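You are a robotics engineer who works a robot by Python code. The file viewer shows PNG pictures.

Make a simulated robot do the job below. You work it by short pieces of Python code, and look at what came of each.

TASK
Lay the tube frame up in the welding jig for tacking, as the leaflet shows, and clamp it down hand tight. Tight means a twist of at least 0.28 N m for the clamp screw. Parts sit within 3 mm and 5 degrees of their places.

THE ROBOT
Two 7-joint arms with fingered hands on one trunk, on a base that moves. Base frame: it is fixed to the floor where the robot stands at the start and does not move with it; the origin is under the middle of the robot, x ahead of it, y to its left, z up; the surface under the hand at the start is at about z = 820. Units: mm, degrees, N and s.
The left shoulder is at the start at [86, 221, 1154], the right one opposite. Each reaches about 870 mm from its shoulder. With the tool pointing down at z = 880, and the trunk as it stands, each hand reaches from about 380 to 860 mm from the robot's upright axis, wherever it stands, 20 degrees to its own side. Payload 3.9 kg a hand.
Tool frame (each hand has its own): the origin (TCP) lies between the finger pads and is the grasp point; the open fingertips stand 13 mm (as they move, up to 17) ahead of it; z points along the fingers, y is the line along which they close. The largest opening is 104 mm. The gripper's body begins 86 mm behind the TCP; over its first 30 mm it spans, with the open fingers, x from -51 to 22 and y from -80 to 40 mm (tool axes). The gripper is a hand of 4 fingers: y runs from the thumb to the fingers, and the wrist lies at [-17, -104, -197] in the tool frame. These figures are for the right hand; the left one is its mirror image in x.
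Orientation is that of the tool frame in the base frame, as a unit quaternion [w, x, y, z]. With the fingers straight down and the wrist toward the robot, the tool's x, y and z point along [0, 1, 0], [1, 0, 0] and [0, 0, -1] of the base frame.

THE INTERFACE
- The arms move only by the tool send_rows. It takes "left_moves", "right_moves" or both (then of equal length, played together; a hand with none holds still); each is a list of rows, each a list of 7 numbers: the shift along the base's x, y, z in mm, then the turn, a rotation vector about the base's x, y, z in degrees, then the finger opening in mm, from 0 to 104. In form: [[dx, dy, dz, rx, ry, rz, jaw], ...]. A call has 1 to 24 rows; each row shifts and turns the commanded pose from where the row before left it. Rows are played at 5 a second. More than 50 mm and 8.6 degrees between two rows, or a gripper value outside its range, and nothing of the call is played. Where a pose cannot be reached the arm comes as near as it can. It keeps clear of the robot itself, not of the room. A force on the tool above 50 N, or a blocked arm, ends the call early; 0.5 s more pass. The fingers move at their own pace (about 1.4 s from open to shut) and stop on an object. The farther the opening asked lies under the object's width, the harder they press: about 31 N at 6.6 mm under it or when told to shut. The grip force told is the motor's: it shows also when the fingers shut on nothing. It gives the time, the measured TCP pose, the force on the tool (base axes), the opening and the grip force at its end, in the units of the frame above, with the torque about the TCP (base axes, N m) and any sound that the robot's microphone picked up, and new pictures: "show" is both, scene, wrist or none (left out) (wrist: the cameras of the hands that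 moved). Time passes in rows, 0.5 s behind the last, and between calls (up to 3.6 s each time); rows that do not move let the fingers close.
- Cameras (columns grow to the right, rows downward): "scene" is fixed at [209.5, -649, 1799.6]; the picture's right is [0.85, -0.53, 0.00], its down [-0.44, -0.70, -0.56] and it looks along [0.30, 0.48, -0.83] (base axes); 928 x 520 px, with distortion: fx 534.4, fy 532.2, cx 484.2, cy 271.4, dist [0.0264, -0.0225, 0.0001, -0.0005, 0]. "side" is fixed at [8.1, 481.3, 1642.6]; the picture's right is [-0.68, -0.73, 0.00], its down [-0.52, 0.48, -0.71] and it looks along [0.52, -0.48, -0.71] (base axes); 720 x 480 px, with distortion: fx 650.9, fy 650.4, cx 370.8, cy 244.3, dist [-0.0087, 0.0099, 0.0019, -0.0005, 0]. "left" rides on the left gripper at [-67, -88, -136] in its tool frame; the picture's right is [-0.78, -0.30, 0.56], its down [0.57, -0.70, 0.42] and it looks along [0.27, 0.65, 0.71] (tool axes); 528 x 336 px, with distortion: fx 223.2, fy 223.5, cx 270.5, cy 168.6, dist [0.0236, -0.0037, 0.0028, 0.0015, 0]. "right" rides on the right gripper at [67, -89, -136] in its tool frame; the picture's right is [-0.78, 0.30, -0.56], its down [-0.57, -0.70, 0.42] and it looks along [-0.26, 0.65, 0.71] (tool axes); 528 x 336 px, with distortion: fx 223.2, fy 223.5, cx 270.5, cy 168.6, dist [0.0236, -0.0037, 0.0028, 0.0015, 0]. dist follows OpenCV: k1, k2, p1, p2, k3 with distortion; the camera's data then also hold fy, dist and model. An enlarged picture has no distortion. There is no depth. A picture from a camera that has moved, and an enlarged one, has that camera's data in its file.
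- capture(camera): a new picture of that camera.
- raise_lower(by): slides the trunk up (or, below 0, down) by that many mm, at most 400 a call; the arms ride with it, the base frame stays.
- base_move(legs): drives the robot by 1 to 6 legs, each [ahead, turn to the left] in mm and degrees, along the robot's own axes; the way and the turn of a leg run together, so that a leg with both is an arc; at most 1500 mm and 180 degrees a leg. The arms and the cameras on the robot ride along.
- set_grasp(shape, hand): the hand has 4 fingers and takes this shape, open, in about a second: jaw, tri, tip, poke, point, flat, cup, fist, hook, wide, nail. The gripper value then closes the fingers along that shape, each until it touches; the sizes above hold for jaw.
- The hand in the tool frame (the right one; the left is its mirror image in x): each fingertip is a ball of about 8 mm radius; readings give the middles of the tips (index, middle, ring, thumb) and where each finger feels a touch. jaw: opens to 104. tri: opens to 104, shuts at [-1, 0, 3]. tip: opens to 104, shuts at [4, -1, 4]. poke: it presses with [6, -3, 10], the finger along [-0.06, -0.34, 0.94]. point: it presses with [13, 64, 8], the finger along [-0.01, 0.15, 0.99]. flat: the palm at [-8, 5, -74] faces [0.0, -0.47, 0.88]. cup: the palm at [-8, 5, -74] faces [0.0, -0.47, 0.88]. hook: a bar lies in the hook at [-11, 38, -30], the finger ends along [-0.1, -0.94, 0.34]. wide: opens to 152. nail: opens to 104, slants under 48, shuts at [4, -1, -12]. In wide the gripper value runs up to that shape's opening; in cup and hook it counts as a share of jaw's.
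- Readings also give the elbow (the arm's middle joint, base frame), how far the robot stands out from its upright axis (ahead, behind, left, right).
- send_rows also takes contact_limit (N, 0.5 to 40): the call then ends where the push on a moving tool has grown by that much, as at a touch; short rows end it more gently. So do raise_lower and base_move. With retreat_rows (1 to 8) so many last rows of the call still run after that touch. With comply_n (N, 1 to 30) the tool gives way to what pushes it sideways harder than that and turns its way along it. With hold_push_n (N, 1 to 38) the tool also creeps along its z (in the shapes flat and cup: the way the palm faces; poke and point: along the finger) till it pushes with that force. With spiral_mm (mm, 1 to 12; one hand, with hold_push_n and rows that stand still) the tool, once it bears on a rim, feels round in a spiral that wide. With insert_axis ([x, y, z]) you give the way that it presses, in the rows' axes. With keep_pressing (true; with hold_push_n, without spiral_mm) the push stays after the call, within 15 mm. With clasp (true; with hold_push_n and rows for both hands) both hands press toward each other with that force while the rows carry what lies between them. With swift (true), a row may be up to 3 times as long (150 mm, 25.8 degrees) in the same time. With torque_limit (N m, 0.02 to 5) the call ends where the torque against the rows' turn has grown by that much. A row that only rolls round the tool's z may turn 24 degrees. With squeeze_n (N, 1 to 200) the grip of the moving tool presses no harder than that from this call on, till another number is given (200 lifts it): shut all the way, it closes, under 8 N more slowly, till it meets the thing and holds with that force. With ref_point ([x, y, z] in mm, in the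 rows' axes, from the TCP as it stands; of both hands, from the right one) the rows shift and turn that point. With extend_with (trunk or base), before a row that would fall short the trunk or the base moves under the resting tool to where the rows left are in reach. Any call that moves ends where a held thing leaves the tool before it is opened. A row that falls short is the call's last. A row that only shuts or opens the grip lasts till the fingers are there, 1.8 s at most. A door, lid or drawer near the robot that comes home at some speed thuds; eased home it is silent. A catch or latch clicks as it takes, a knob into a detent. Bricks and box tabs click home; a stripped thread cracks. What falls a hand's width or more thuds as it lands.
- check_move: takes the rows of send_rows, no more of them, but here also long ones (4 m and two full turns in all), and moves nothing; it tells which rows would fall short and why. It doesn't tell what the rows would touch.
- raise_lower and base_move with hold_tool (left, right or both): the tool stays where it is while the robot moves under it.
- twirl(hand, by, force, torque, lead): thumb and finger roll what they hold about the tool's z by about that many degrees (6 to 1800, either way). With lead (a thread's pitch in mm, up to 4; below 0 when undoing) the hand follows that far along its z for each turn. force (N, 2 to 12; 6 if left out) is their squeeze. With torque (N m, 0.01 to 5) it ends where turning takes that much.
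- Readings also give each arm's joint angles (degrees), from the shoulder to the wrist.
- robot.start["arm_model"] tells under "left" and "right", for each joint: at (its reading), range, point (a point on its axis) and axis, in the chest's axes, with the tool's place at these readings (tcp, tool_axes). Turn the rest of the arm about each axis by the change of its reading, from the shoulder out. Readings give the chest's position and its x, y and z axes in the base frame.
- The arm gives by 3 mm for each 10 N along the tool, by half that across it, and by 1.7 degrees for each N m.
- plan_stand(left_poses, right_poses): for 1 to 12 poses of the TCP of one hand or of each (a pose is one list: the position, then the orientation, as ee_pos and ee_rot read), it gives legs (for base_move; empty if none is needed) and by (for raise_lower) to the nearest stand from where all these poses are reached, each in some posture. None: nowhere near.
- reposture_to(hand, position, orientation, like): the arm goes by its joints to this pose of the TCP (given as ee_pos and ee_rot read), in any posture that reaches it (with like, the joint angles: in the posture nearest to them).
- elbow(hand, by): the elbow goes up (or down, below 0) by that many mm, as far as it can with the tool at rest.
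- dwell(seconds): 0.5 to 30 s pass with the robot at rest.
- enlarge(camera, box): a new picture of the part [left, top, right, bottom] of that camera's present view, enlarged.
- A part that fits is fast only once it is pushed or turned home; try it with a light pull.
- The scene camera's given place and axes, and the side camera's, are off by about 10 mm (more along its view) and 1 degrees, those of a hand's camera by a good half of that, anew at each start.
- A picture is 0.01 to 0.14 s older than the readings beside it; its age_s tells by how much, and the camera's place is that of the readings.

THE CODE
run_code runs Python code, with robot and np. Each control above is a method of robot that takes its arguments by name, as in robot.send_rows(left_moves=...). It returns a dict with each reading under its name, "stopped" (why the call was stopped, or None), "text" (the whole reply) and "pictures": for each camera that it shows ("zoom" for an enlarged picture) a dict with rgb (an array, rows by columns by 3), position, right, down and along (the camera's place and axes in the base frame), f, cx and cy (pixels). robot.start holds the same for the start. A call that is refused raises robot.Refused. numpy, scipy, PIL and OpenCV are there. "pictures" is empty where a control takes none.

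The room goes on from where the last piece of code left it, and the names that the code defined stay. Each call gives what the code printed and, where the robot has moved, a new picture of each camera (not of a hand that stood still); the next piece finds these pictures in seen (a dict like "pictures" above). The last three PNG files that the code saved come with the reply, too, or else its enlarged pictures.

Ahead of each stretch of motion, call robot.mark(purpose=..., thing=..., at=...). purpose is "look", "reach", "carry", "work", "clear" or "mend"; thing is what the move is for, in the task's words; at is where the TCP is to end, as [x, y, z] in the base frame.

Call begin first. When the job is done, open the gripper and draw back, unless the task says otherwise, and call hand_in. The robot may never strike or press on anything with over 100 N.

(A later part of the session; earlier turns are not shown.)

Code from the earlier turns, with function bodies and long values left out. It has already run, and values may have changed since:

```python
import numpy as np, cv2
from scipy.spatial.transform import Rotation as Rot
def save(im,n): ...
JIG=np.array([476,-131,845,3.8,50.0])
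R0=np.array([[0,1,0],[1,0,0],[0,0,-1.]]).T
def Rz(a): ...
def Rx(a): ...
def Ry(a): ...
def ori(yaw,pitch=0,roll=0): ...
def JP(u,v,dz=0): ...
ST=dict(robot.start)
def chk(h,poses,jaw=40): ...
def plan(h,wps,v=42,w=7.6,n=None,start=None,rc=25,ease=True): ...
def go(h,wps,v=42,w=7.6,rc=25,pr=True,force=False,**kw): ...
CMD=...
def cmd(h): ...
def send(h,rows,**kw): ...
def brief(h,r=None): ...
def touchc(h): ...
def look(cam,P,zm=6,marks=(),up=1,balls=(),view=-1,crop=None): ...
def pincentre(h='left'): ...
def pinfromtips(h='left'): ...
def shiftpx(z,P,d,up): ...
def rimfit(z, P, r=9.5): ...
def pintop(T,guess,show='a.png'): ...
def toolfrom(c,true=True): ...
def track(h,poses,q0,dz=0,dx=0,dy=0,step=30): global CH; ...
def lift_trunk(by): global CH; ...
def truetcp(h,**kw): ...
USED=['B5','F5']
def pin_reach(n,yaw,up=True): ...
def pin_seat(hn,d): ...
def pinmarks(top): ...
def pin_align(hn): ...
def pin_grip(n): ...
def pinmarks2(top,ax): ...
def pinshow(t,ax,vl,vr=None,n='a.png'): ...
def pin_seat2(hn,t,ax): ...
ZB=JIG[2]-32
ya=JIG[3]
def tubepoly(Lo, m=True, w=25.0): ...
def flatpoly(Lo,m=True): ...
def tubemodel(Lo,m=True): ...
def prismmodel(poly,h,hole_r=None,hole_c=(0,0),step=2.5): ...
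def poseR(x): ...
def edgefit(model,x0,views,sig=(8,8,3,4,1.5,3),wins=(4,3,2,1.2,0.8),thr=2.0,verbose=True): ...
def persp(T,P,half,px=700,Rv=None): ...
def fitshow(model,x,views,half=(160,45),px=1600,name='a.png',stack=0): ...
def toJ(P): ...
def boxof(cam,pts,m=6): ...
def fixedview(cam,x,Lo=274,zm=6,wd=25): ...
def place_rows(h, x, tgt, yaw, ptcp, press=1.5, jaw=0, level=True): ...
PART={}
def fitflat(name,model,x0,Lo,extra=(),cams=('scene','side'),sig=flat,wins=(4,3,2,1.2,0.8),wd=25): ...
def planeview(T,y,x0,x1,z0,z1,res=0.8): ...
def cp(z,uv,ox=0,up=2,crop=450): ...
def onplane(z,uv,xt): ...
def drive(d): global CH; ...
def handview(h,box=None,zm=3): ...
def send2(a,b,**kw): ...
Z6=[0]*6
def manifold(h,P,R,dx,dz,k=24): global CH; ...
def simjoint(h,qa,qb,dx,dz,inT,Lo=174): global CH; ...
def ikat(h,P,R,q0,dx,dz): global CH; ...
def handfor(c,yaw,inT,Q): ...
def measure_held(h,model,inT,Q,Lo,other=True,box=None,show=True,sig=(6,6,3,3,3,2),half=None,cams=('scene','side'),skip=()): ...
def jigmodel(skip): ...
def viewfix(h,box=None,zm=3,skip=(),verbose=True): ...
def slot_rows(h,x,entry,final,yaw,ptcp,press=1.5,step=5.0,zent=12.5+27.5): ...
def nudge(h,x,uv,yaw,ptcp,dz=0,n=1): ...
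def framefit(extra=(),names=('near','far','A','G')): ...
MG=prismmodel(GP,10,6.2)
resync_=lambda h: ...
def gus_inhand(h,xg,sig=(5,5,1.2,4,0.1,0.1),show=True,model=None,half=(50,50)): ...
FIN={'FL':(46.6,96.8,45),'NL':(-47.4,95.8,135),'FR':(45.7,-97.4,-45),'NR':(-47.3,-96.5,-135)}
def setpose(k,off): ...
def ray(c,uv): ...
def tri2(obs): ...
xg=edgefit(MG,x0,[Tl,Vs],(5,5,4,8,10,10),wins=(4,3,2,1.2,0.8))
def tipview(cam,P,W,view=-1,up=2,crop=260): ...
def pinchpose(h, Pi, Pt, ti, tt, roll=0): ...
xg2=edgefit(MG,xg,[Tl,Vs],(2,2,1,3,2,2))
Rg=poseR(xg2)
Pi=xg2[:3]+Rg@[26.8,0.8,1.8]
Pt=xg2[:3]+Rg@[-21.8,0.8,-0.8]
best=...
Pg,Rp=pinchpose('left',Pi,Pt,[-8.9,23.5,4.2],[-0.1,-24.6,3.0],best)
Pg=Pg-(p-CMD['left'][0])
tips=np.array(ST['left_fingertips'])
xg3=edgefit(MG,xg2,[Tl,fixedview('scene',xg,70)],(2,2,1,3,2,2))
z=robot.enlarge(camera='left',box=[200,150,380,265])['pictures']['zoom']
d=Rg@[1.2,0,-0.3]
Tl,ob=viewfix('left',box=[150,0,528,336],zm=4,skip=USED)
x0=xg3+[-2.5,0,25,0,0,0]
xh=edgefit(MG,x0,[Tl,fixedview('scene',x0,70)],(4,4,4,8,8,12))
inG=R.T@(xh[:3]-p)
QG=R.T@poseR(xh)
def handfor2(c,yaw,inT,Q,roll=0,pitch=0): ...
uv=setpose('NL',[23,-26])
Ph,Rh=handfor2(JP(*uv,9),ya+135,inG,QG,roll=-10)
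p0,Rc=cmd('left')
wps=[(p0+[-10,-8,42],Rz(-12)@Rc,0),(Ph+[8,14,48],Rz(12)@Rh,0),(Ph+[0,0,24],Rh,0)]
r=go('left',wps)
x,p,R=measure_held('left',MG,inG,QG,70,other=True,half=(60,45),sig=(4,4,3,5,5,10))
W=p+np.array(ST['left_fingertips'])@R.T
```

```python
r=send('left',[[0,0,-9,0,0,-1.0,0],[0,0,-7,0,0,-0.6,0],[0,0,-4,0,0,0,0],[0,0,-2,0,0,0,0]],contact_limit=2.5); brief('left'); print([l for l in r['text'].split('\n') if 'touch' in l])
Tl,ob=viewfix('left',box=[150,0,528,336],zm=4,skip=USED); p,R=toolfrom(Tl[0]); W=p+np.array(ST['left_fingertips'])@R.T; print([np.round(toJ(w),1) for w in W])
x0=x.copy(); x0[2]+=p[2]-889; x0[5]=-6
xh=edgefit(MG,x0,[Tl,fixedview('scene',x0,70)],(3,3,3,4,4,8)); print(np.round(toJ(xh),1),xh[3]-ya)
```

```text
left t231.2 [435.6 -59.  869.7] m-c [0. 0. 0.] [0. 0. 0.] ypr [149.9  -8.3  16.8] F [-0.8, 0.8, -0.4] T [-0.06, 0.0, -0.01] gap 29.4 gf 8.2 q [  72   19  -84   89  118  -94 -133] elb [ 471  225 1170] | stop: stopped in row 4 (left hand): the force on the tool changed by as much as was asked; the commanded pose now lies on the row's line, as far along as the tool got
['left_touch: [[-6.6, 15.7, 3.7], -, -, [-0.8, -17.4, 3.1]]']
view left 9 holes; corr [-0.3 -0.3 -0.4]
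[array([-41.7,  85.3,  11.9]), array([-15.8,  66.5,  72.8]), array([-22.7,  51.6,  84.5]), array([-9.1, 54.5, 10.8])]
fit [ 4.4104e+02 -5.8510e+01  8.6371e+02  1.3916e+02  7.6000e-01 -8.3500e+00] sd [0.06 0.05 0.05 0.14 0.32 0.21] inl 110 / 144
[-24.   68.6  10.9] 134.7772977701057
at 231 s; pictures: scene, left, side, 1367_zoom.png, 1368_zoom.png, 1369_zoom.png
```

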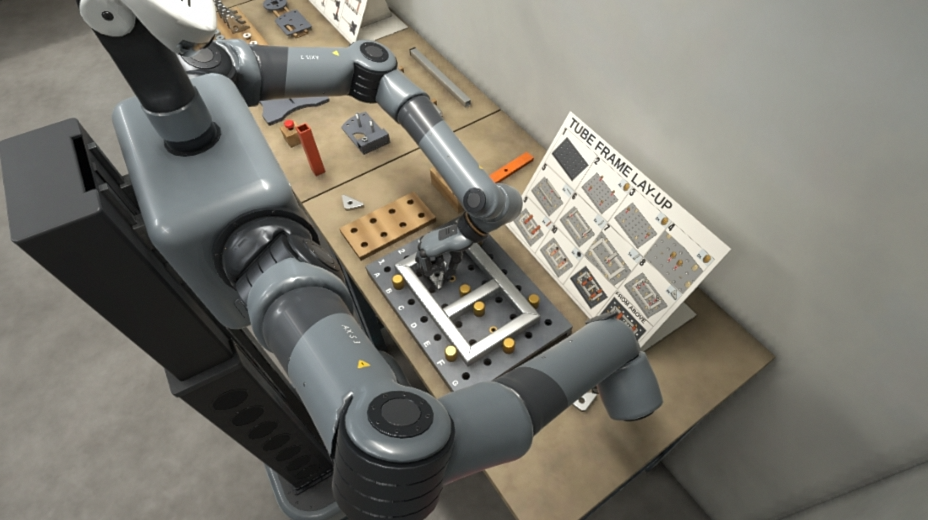

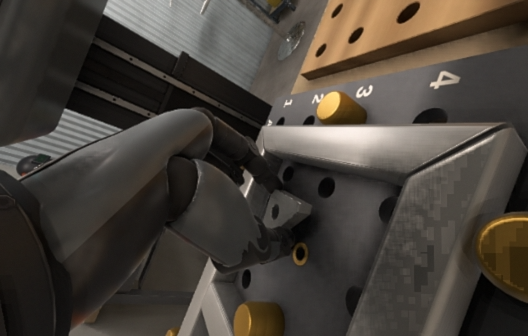

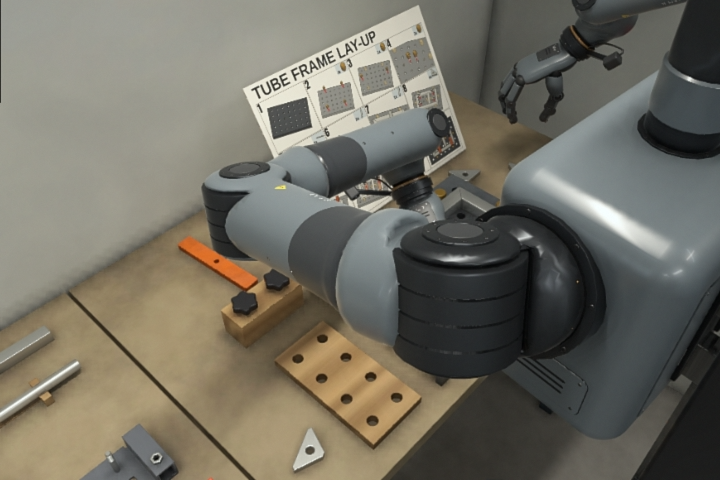

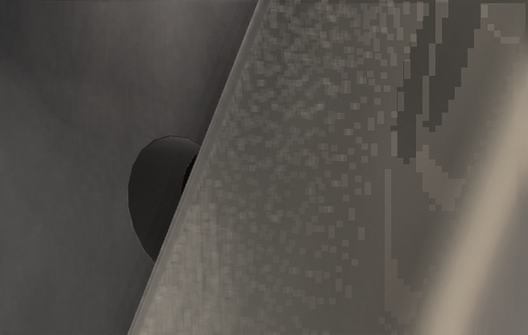

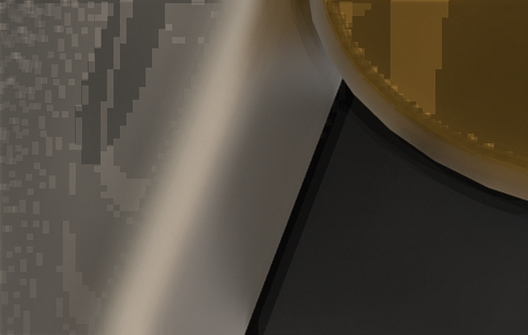

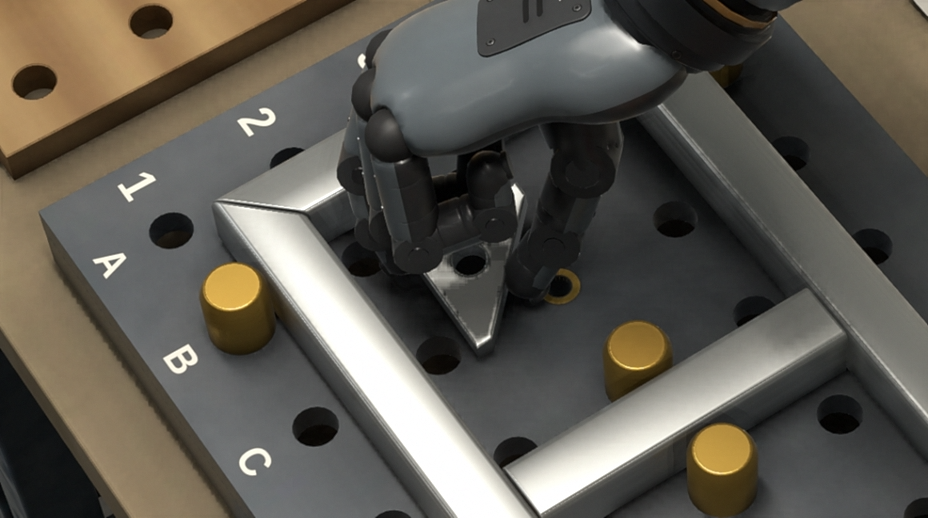

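```python
robot.mark(purpose='work',thing='gusset: slide it into the near-left corner',at=[float(v) for v in JP(-28,77,14)])
r=send('left',[[0,0,-1.8,0,0,0,0],[0,0,0,0,0,0,39]]); brief('left')
T=handview('left',[200,140,380,300],4); xs=xh.copy(); xs[2]=JIG[2]+5; xs[4:]=0
Vs=fixedview('scene',xs,70); xs=edgefit(MG,xs,[Vs,T],(4,4,0.3,5,0.5,0.5)); print(np.round(toJ(xs),1),xs[3]-ya)
fitshow(MG,xs,[T,Vs],(50,50),600,stack=1)
```

```text
left t232.5 [436.2 -57.6 869.9] m-c [0.6 1.4 2. ] [-0.1 -0.1  0. ] ypr [149.9  -8.2  16.9] F [-1.5, 0.2, 3.6] T [-0.03, -0.1, -0.01] gap 38.0 gf 0.1 q [  72   19  -84   89  118  -93 -133] elb [ 473  225 1171] | stop: None
fit [ 4.3982e+02 -5.6730e+01  8.5697e+02  1.3969e+02  9.2000e-01 -5.7000e-01] sd [0.05 0.05 0.05 0.13 0.25 0.19] inl 127 / 148
[-25.1  70.5   4.1] 135.3075515129099
at 232 s; pictures: scene, left, side, a.png
```

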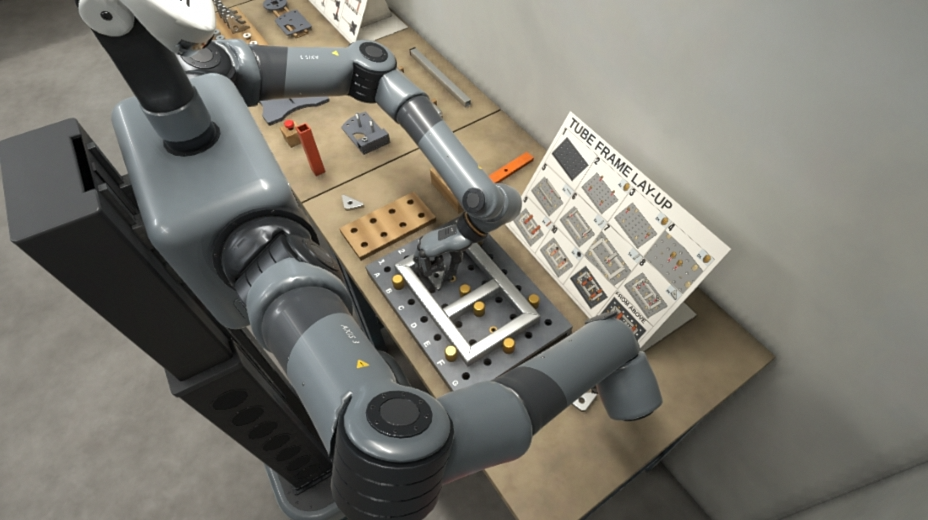

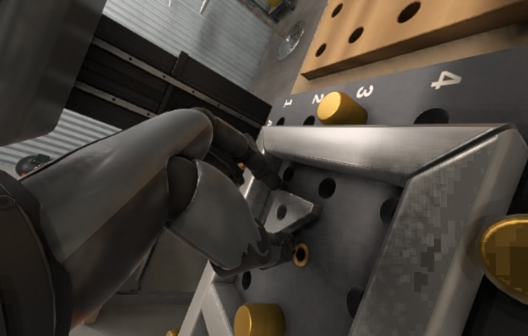

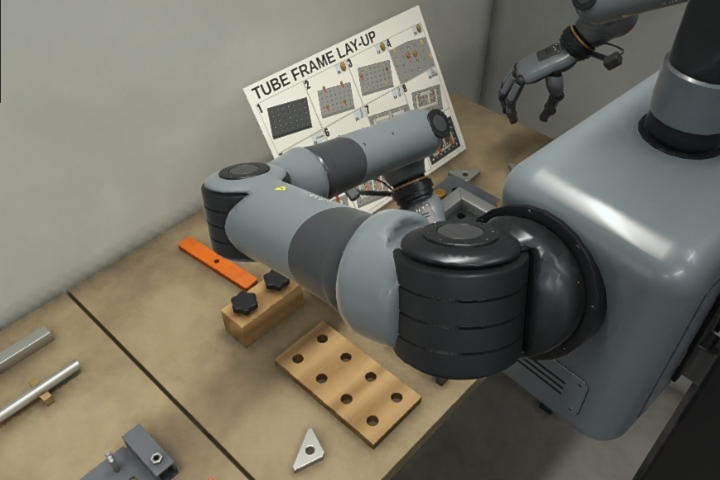

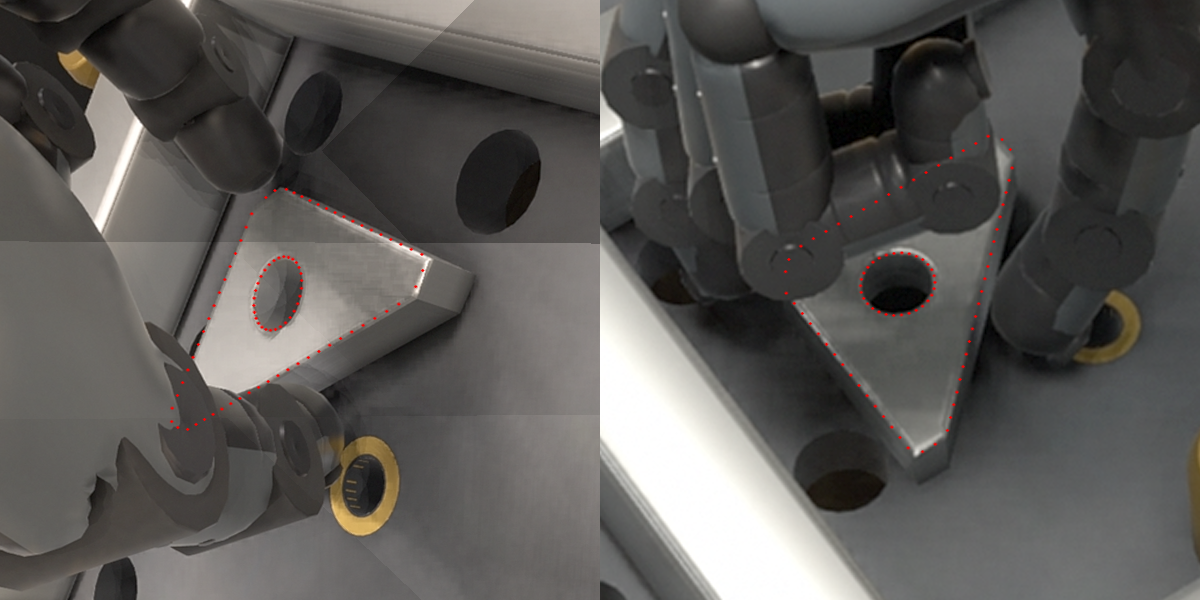

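```python
def pushpose(h,uv,gam,back,z=13.7,psi=None):
    s=-1 if h=='left' else 1
    psi=ya+gam-s*5 if psi is None else psi
    R=ori(psi); e=np.array([np.cos(np.radians(gam)),np.sin(np.radians(gam))])
    P=JP(*(np.array(uv)-e*back),z); t=R@np.array([s*8.3,7.5,0]); return P-t,R
uv0=toJ(xs)[:2]
Pa,Ra=pushpose('left',uv0,135,14.1+15); Pb,_=pushpose('left',FIN['NL'][:2],135,14.1+8)
p0,Rc=cmd('left')
r=go('left',[(p0+[0,0,15],Rc,39),(Pa+[0,0,15],Ra,0),(Pa,Ra,0)],v=22,rc=8); print(ST['left_fingertips'])
Tl,ob=viewfix('left',box=[150,0,528,336],zm=4,skip=USED); p,R=toolfrom(Tl[0]); W=p+np.array(ST['left_fingertips'])@R.T; print([np.round(toJ(w),1) for w in W], p-CMD['left'][0])
Vs=fixedview('scene',xs,70); xs2=edgefit(MG,xs,[Vs,Tl],(4,4,0.3,5,0.5,0.5)); print(np.round(toJ(xs2),1),xs2[3]-ya)
fitshow(MG,xs2,[Tl,Vs],(60,60),600,stack=1)
```

```text
left t234.1 [463.7 -86.9 865.7] m-c [ 0.5 -0.1 -0.8] [-0.1 -0.1  0.1] ypr [1.445e+02 1.000e-01 1.000e-01] F [0.9, -0.4, 0.5] T [0.01, -0.03, 0.02] gap 0.1 gf 0.7 q [  79    8  -89   84  108  -96 -126] elb [ 471  162 1190] | stop: None
[[-7.0, 3.5, 4.0], [10.6, -4.0, -45.9], [30.3, -7.0, -53.8], [-0.3, -9.5, 3.3]]
view left 9 holes; corr [ 0.1 -0.7  0.7]
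[array([-0.1, 45.6,  8.6]), array([-5.8, 27.4, 58.5]), array([-16.1,  10.4,  66.4]), array([ 5.6, 32.2,  9.3])] [ 2.28774201 -0.50526517 -1.09933961]
fit [ 4.3853e+02 -5.7000e+01  8.5664e+02  1.3952e+02  1.0700e+00 -7.2000e-01] sd [0.08 0.05 0.08 0.21 0.27 0.27] inl 91 / 119
[-26.4  70.3   3.8] 135.14375924461368
at 234 s; pictures: scene, left, side, a.png
```

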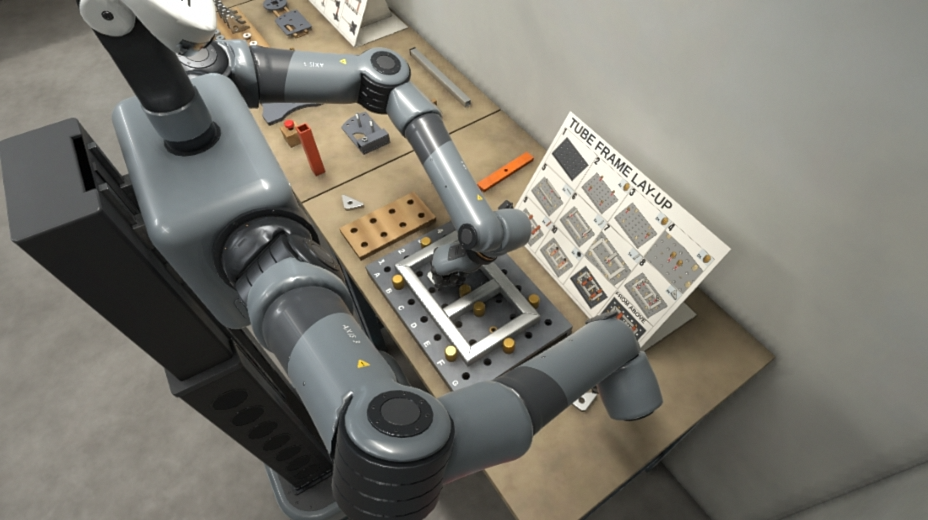

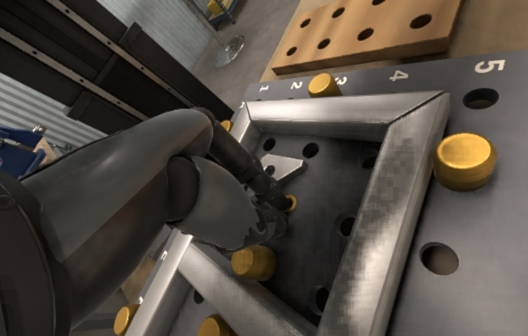

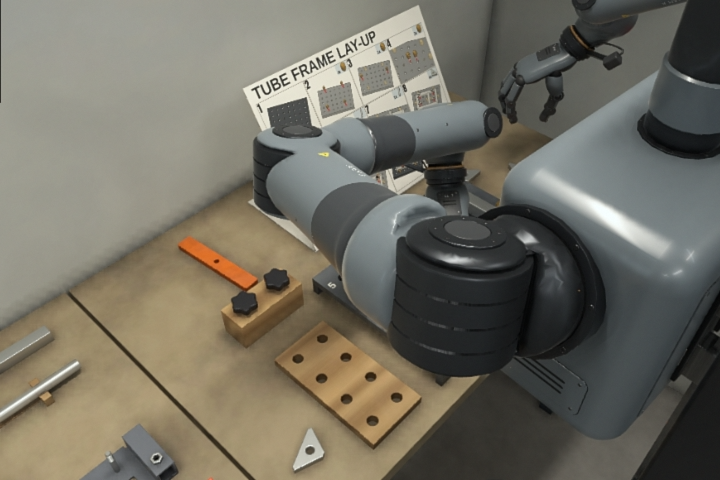

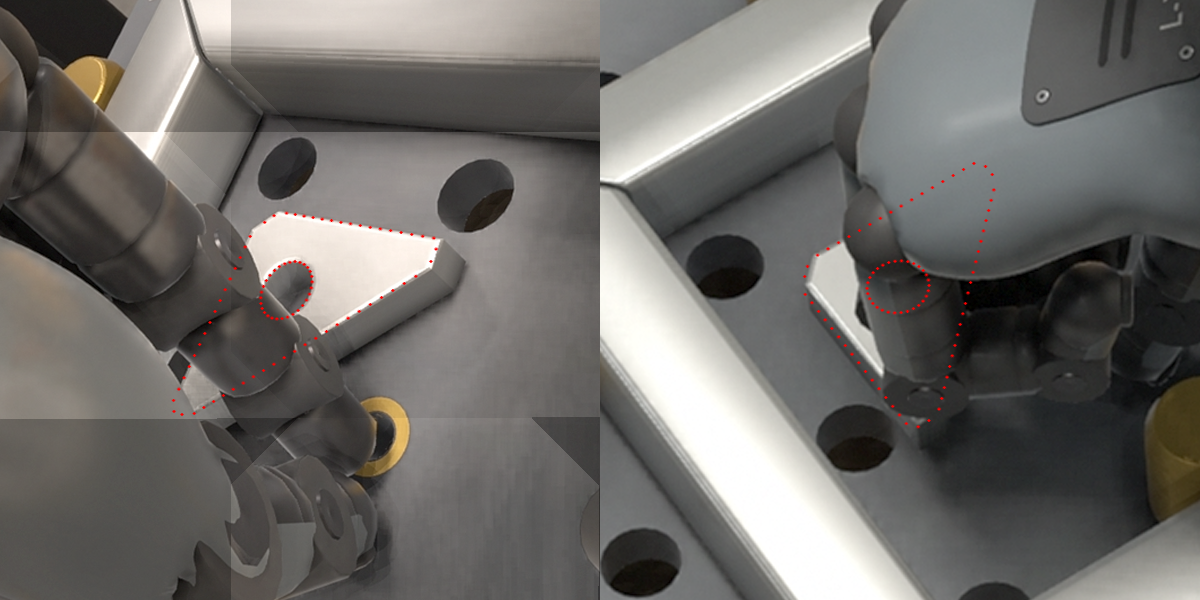

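```python
tgt=JP(-47.4+14,95.8-14,10.2); d=tgt-W[0]; print(d)
rows=[[d[0]*.2,d[1]*.2,d[2],0,0,0,0]]+[[d[0]*.2,d[1]*.2,0,0,0,0,0]]*3+[[d[0]*.1,d[1]*.1,0,0,0,0,0]]*2
r=send('left',rows,contact_limit=3.5); brief('left'); print([l for l in r['text'].split('\n') if 'touch' in l])
Tl,ob=viewfix('left',box=[150,0,528,336],zm=4,skip=USED+['B2']); p,R=toolfrom(Tl[0]); W=p+np.array(ST['left_fingertips'])@R.T; print([np.round(toJ(w),1) for w in W], p-CMD['left'][0])
x0=np.r_[JP(-47,95.5,5),ya+135,0,0]
Vs=fixedview('scene',x0,70); xs2=edgefit(MG,x0,[Vs,Tl],(4,4,0.1,5,0.1,0.1),wins=(3,2,1.2,0.8)); print(np.round(toJ(xs2),1),xs2[3]-ya)
fitshow(MG,xs2,[Tl,Vs],(60,60),600,stack=1)
```

```text
[-36.0024152   33.50656904   1.6117181 ]
left t236.5 [427.9 -52.5 867.7] m-c [ 0.7  0.8 -0.5] [-0.2 -0.1  0.1] ypr [1.445e+02 2.000e-01 1.000e-01] F [0.4, -1.4, 1.7] T [0.02, 0.0, -0.02] gap 0.1 gf 8.6 q [  78   16  -91   98  108  -92 -120] elb [ 479  198 1195] | stop: None
[]
view left 9 holes; corr [-0.1 -1.9  0.9]
[array([-31.6,  80.3,  10.8]), array([-40.5,  64.5,  71.9]), array([-51.2,  48. ,  79.3]), array([-30.7,  68.6,  12.2])] [ 2.26135405 -0.7823265  -0.76333161]
fit [ 4.1529e+02 -3.4050e+01  8.5787e+02  1.3988e+02  2.0000e-02  0.0000e+00] sd [0.06 0.06 0.08 0.16 0.1  0.1 ] inl 74 / 98
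[-47.8  95.    5. ] 135.50304261352298
at 236 s; pictures: scene, left, side, a.png
```

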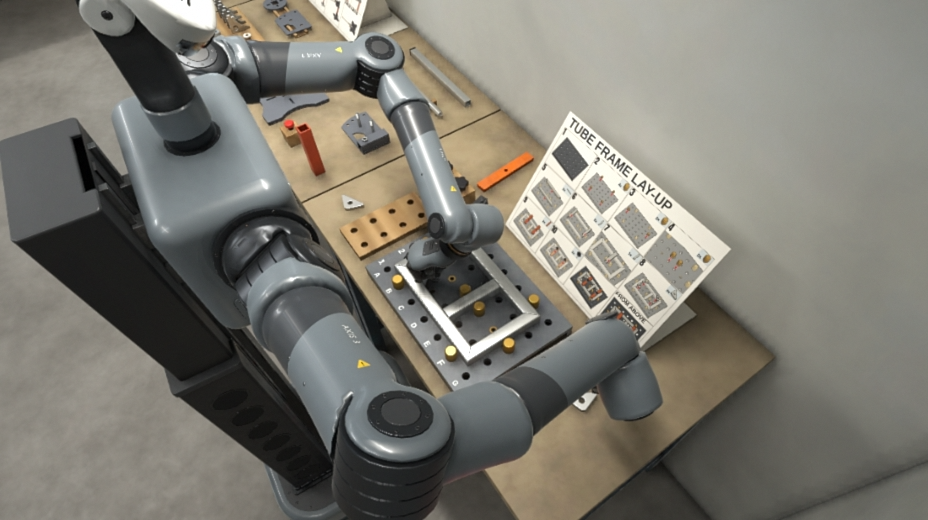

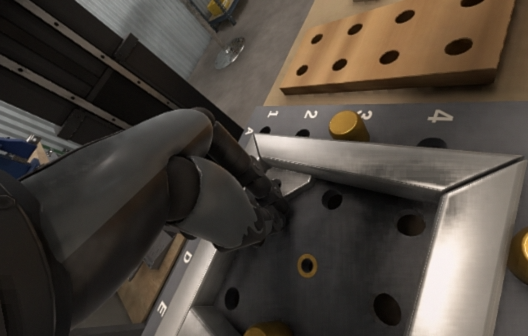

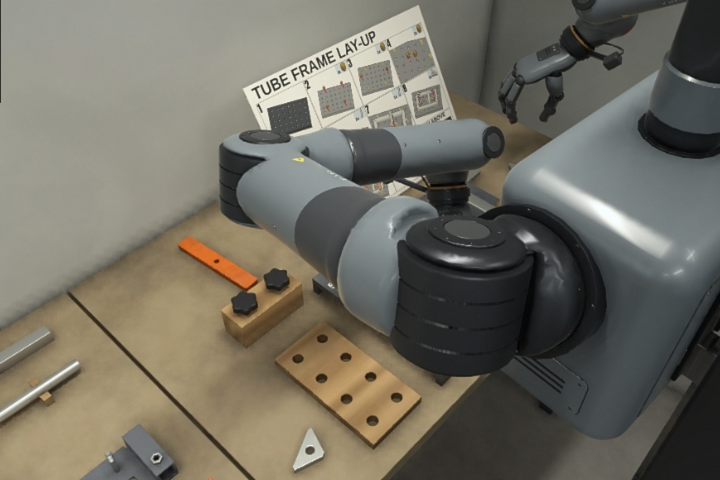

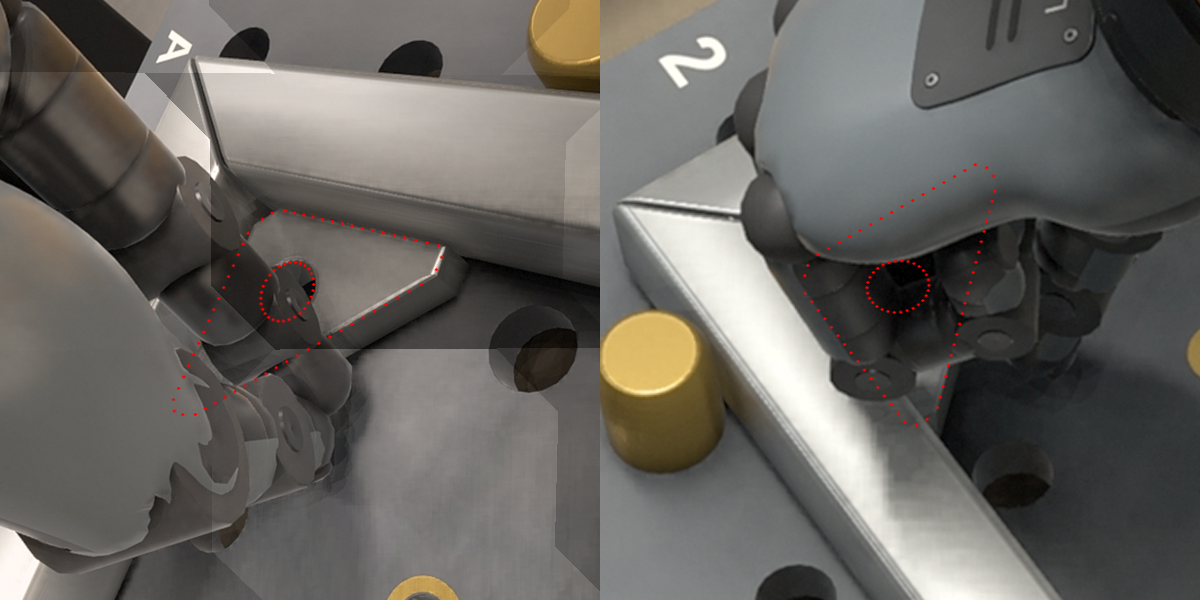

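```python
qL=np.array(ST['left_joint angles']); qR=np.array(ST['right_joint angles']); print(ST['chest position'])
def seq(h,items):
    out=[]; p,R=cmd(h); psi=Rot.from_matrix(R@R0.T).as_euler('ZYX',degrees=True)[0]
    if h=='left' and psi>100: psi-=360
    out=[(p,R)]; keep=[]
    for P,ps in items:
        P=np.array(P,float); n=int(abs(ps-psi)/80)+1
        for k in range(1,n+1):
            Q=p+(P-p)*k/n; 
            if k<n: Q[2]=920
            out.append((Q,ori(psi+(ps-psi)*k/n)))
        keep.append(len(out)-1); p,psi=P,ps
    return out,keep
def ev(h,items,dz=100,dx=108):
    o,k=seq(h,items); t=track(h,o,qL if h=='left' else qR,dz=dz,dx=dx)
    for i,(P,ps) in zip(k,items): print('  ',np.round(P),ps,t[i])
zb=ZB+12
for dz in (100,170):
    print('dz',dz)
    print('X left'); ev('left',[((369,254,zb),-138),(JP(-22,-85,13),-142)],dz)
    print('Y left'); ev('left',[((369,254,zb),-138),(JP(22,-85,13),-6)],dz)
    print('X right'); ev('right',[((549,-428,zb),53),(JP(22,-85,13),151),((618,-338,zb),129),(JP(24,72,13),38)],dz)
    print('Y right'); ev('right',[((549,-428,zb),53),(JP(24,72,13),218),((618,-338,zb),129),(JP(-22,-85,13),195)],dz)
```

```text
[106.7, -0.6, 1249.6]
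dz 100
X left
   [369. 254. 833.] -138 [  46   91  -85  134  108  -57 -102] e0 m10 w10 elb[ 273  500 1262]
   [ 455. -212.  866.] -142 [ 65   6 -76  83  95 -67 -62] e0 m29 w9 elb[ 451  173 1126]
Y left
   [369. 254. 833.] -138 [  46   91  -85  134  108  -57 -102] e0 m10 w10 elb[ 273  500 1262]
   [ 499. -208.  866.] -6 [ 32  -5 -77  89  -7 -92  80] e0 m18 w7 elb[ 331  155 1006]
X right
   [ 549. -428.  833.] 53 [  4  90 -34 101 123 -37 -66] e0 m41 w27 elb[ 211 -511 1231]
   [ 499. -208.  866.] 151 [  46   68  -64  112  109  -83 -104] e0 m32 w29 elb[ 347 -458 1187]
   [ 618. -338.  833.] 129 [  49   60  -63   70  115  -87 -117] e0 m28 w29 elb[ 376 -432 1173]
   [489. -51. 866.] 38 [  4  45 -53 135  10 -65  31] e0 m9 w7 elb[ 214 -411 1028]
Y right
   [ 549. -428.  833.] 53 [  4  90 -34 101 123 -37 -66] e0 m41 w27 elb[ 211 -511 1231]
   [489. -51. 866.] 218 [  84   31  -99  104  110  -88 -134] e0 m27 w26 elb[ 484 -267 1243]
   [ 618. -338.  833.] 129 [  51   61  -66   70  117  -86 -117] e0 m29 w27 elb[ 379 -432 1179]
   [ 455. -212.  866.] 195 [  70   65  -94  122  104  -86 -128] e0 m22 w26 elb[ 399 -428 1246]
dz 170
X left
   [369. 254. 833.] -138 [  36   81  -82  123  101  -55 -104] e0 m21 w20 elb[ 284  493 1276]
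   [ 455. -212.  866.] -142 [ 58   1 -78  72  91 -66 -70] e0 m24 w20 elb[ 427  155 1163]
Y left
   [369. 254. 833.] -138 [  36   81  -82  123  101  -55 -104] e0 m21 w20 elb[ 284  493 1276]
   [ 499. -208.  866.] -6 [ 31  -4 -82  80  -8 -83  86] e0 m19 w11 elb[ 325  159 1071]
X right
   [ 549. -428.  833.] 53 [  0  73 -28  91 109 -42 -67] e0 m53 w40 elb[ 205 -496 1221]
   [ 499. -208.  866.] 151 [  40   60  -66  104  101  -81 -108] e0 m34 w31 elb[ 348 -441 1215]
   [ 618. -338.  833.] 129 [  46   49  -61   56  109  -86 -124] e0 m29 w31 elb[ 389 -397 1200]
   [489. -51. 866.] 38 [  2  44 -58 124   5 -54  33] e0 m20 w17 elb[ 205 -404 1091]
Y right
   [ 549. -428.  833.] 53 [  0  73 -28  91 109 -42 -67] e0 m53 w40 elb[ 205 -496 1221]
   [489. -51. 866.] 218 [  75   26 -101   95  102  -87 -136] e0 m28 w27 elb[ 476 -255 1258]
   [ 618. -338.  833.] 129 [  47   50  -64   56  111  -85 -124] e0 m30 w30 elb[ 391 -397 1204]
   [ 455. -212.  866.] 195 [  61   58  -94  114   96  -83 -130] e0 m30 w30 elb[ 401 -416 1264]
at 236 s; pictures: none, as the robot has not moved
```

```python
def gpose(h,x,thumb_on_corner=False,z=ZB+12):
    s=-1 if h=='left' else 1
    psi=x[3]-s*11+(180 if thumb_on_corner else 0); R=ori(psi)
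    mid=x[:3]+Rz(x[3])@[2.5,0,0]; P=mid-R@[s*4.4,-1.0,0]; P[2]=z
    return P,R
xn,V=fitflat('gl_near',MG,PART['gl_near'],70,wd=45)
Pg,Rp=gpose('left',xn); p0,Rc=cmd('left')
robot.mark(purpose='reach',thing='second gusset',at=[float(v) for v in Pg])
back=Rz(ya+135)@[-5,0,0]
wps=[(p0+back+[0,0,8],Rc,0),(p0+back*2+[0,8,48],Rz(5)@Rc,12),(Pg+[18,-45,65],Rz(-14)@Rp,43),(Pg+[0,0,22],Rp,43)]
print(len(plan('left',wps)))
r=go('left',wps)
Tl=handview('left',[190,120,380,300],4); p,R=toolfrom(Tl[0])
xq=edgefit(MG,xn,[Tl],(5,5,1.2,4,0.1,0.1)); W=p+np.array(ST['left_fingertips'])@R.T
print('tips in gusset frame',np.round((W[[0,3]]-xq[:3])@poseR(xq),1), p-CMD['left'][0])
fitshow(MG,xq,[Tl],(50,50),600,stack=1)
im2,z=look('scene',np.array([370,370,950.]),5); save(im2,'b.png')
im2,z=look('side',np.array([370,370,950.]),3); save(im2,'c.png')
```

```text
fit [ 369.48  254.38  825.83 -148.94   -0.      0.  ] sd [0.04 0.04 0.02 0.13 0.01 0.01] inl 149 / 178
13
left t239.5 [369.7 250.7 854.1] m-c [ 0.2  1.5 -0.7] [ 0.1 -0.   0.3] ypr [-1.376e+02  1.000e-01 -0.000e+00] F [-0.7, -0.3, 0.1] T [0.02, 0.02, 0.0] gap 42.5 gf 0.1 q [  60   94  -96  136  112  -56 -102] elb [ 278  500 1289] | stop: None
fit [ 3.6826e+02  2.5526e+02  8.2607e+02 -1.4919e+02  1.0000e-02 -3.0000e-02] sd [0.08 0.25 0.39 0.19 0.1  0.1 ] inl 74 / 78
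tips in gusset frame [[ 32.1  -0.3  23.9]
 [-27.7  -3.2  24.7]] [-1.37643238  2.44097529 -0.72607469]
at 239 s; pictures: scene, left, side, a.png, b.png, c.png
```

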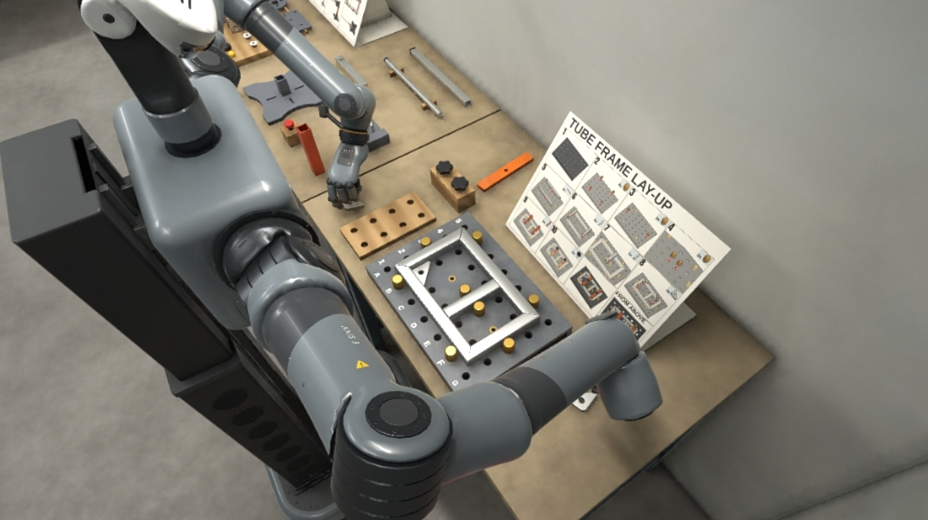

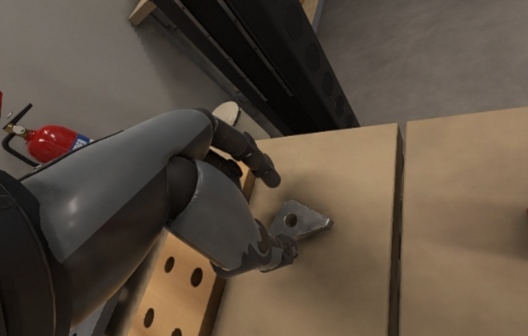

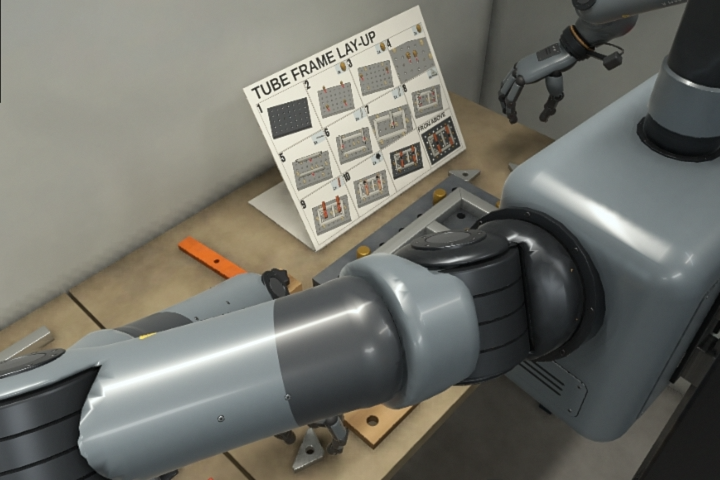

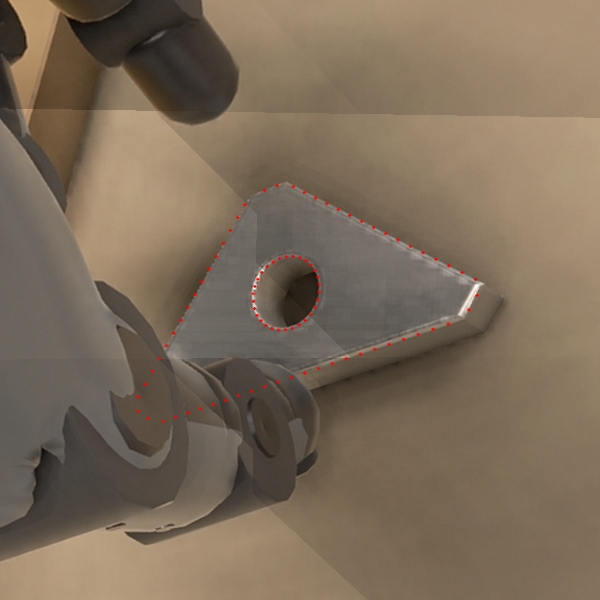

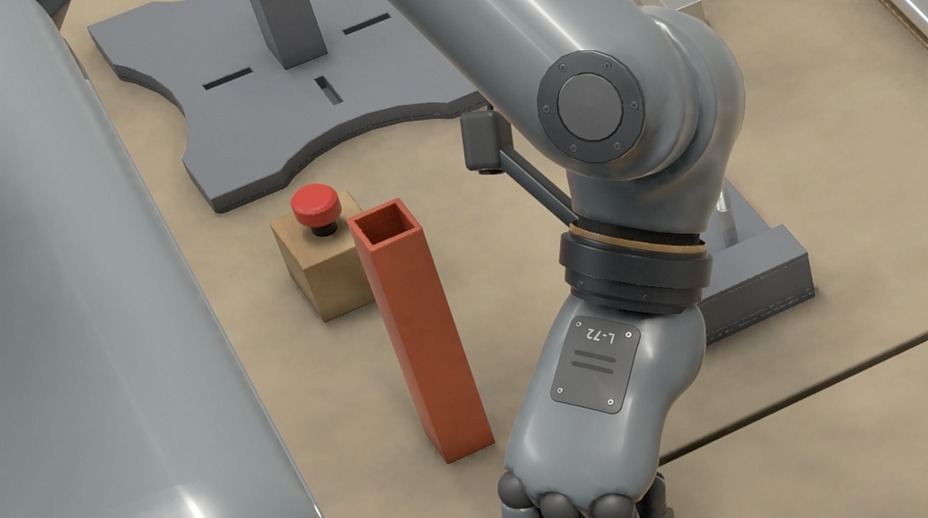

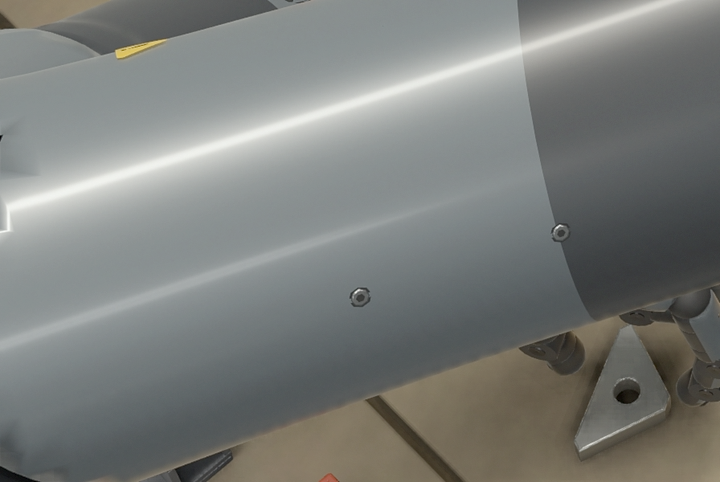

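```python
xNL,V=fitflat('NL',MG,np.r_[JP(-47,95.5,5),ya+135,0,0],70,cams=('scene',),wd=45,wins=(3,2,1.2,0.8)); print('NL',np.round(toJ(xNL),1),xNL[3]-ya)
def touchl(r): return [l for l in r['text'].split('\n') if '_touch' in l]
d=poseR(xq)@[0.2,1.7,0]
r=send('left',[[d[0]*.6,d[1]*.6,-9,0,0,0,43],[d[0]*.4,d[1]*.4,-8,0,0,0,43],[0,0,-4,0,0,0,43],[0,0,-3,0,0,0,43]],contact_limit=2.5); brief('left'); print(touchl(r))
Tl=handview('left',[190,120,380,300],4); p,R=toolfrom(Tl[0])
xq2=edgefit(MG,np.r_[xq[:2],p[2]-7,xq[3:]],[Tl],(4,4,0.6,3,0.1,0.1)); W=p+np.array(ST['left_fingertips'])@R.T
print('tips in gusset frame',np.round((W[[0,3]]-xq2[:3])@poseR(xq2),1))
fitshow(MG,xq2,[Tl],(50,50),600,stack=1)
```

```text
fit [415.52 -33.22 857.85 139.93   0.     0.  ] sd [0.05 0.06 0.02 0.17 0.01 0.01] inl 57 / 72
NL [-47.5  95.8   5. ] 135.54847633196744
left t241.3 [371.  247.4 833.8] m-c [0. 0. 0.] [0. 0. 0.] ypr [-1.378e+02  1.000e-01 -0.000e+00] F [0.5, 0.1, 0.5] T [-0.01, 0.04, -0.01] gap 42.7 gf 0.1 q [  58   90  -97  133  110  -54 -102] elb [ 289  495 1276] | stop: stopped in row 4 (left hand): the force on the tool changed by as much as was asked; the commanded pose now lies on the row's line, as far along as the tool got
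['left_touch: [[-14.1, 28.5, 12.8], -, -, -]']
fit [ 3.6852e+02  2.5474e+02  8.2537e+02 -1.4960e+02  2.0000e-02 -6.0000e-02] sd [0.07 0.2  0.28 0.16 0.1  0.1 ] inl 79 / 80
tips in gusset frame [[ 32.    3.1   3.5]
 [-27.8  -0.2   4.1]]
at 241 s; pictures: scene, left, side, a.png
```

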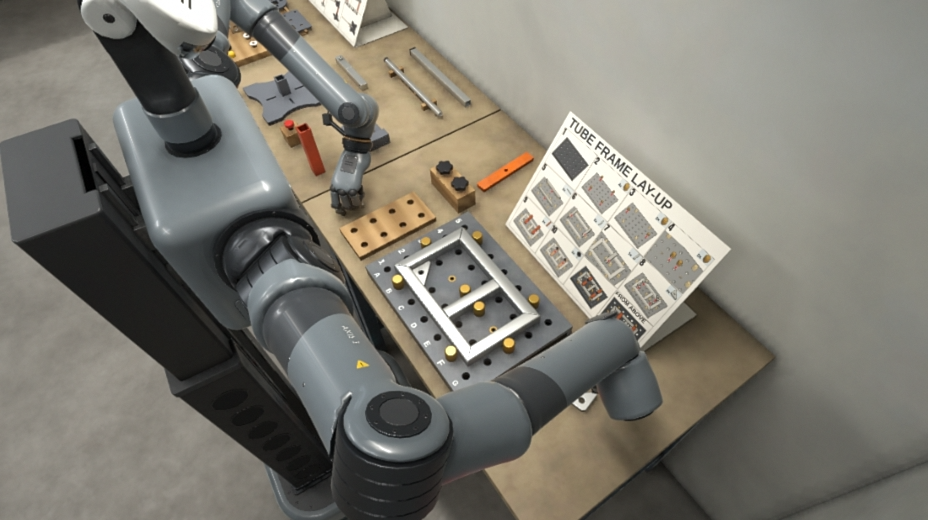

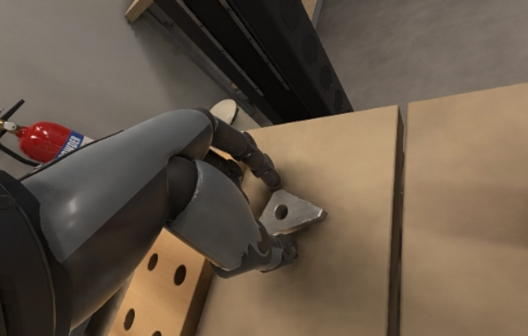

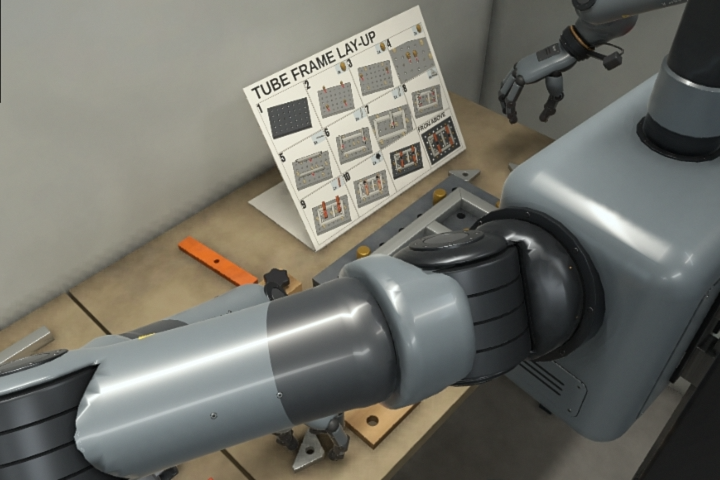

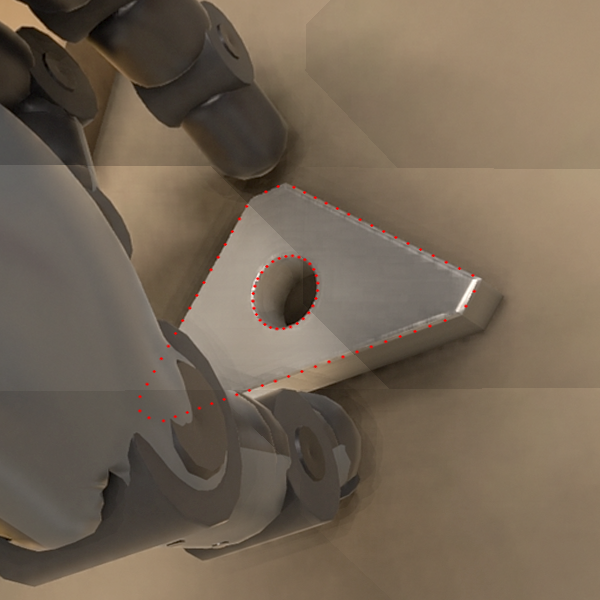

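```python
d=poseR(xq2)@[0.2,-1.2,0]
r=send('left',[[d[0],d[1],0,0,0,0,43],Z6+[43]],hold_push_n=3); brief('left'); print(touchl(r))
r=send('left',[Z6+[0]]*2,squeeze_n=6,hold_push_n=3); brief('left'); print(ST['left_fingertips'],touchl(r))
r=send('left',[[0,0,6,0,0,0,0],[0,0,8,0,0,0,0]]); brief('left'); print(ST['left_fingertips'],touchl(r))
def heldfit(h,x0,fixed=('scene',),sig=(3,3,3,5,5,8)):
    T=handview(h,[190,120,380,300] if h=='left' else [160,120,350,300],4); p,R=toolfrom(T[0])
    x=edgefit(MG,x0,[T],sig); W=p+np.array(ST[h+'_fingertips'])@R.T
    print('tips in gusset frame',np.round((W[[0,3]]-x[:3])@poseR(x),1).tolist(),'in tool',np.round(R.T@(x[:3]-p),1))
    fitshow(MG,x,[T],(50,50),600,stack=1); return x,p,R
xh,p,R=heldfit('left',xq2+[0,0,13,0,0,0])
```

```text
left t242.2 [370.  249.  833.6] m-c [0. 0. 0.] [0. 0. 0.] ypr [-137.8    0.     0. ] F [0.9, 0.4, 3.0] T [0.0, 0.13, 0.02] gap 40.0 gf 0.1 q [  57   90  -97  134  110  -54 -102] elb [ 289  493 1272] | stop: None
['left_touch: [[-13.5, 28.9, 13.0], -, -, -]']
left t243.5 [368.6 249.  832.1] m-c [0. 0. 0.] [0. 0. 0.] ypr [-1.378e+02  1.000e-01 -0.000e+00] F [-1.5, 0.0, 2.3] T [0.03, -0.01, 0.01] gap 31.3 gf 5.7 q [  57   90  -97  134  109  -54 -102] elb [ 289  493 1272] | stop: None
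[[-9.9, 21.5, 4.1], [10.8, -3.3, -49.9], [30.3, -6.9, -57.5], [0.3, -23.7, 2.8]] ['left_touch: [[-8.9, 16.7, 5.5], -, -, [-1.5, -20.0, 5.1]]']
left t244.3 [371.  249.4 846.4] m-c [2.4 0.4 0.3] [-0.1 -0.2 -0. ] ypr [-137.8    0.2    0.2] F [-0.4, -0.2, -1.0] T [0.0, -0.01, -0.03] gap 31.0 gf 5.9 q [  58   92  -96  135  111  -55 -102] elb [ 282  494 1282] | stop: None
[[-9.3, 20.2, 4.1], [11.1, -2.8, -55.6], [30.1, -5.5, -63.8], [0.3, -23.7, 2.8]] ['left_touch: [[-7.8, 14.8, 4.7], -, -, [-1.0, -17.8, 3.1]]']
fit [ 370.01  255.62  838.63 -149.59    3.09    1.66] sd [0.15 0.49 0.64 0.29 0.73 0.65] inl 64 / 77
tips in gusset frame [[23.5, -0.6, 4.9], [-21.4, -0.3, 3.8]] in tool [-3.7 -2.9  7.7]
at 244 s; pictures: scene, left, side, a.png
```

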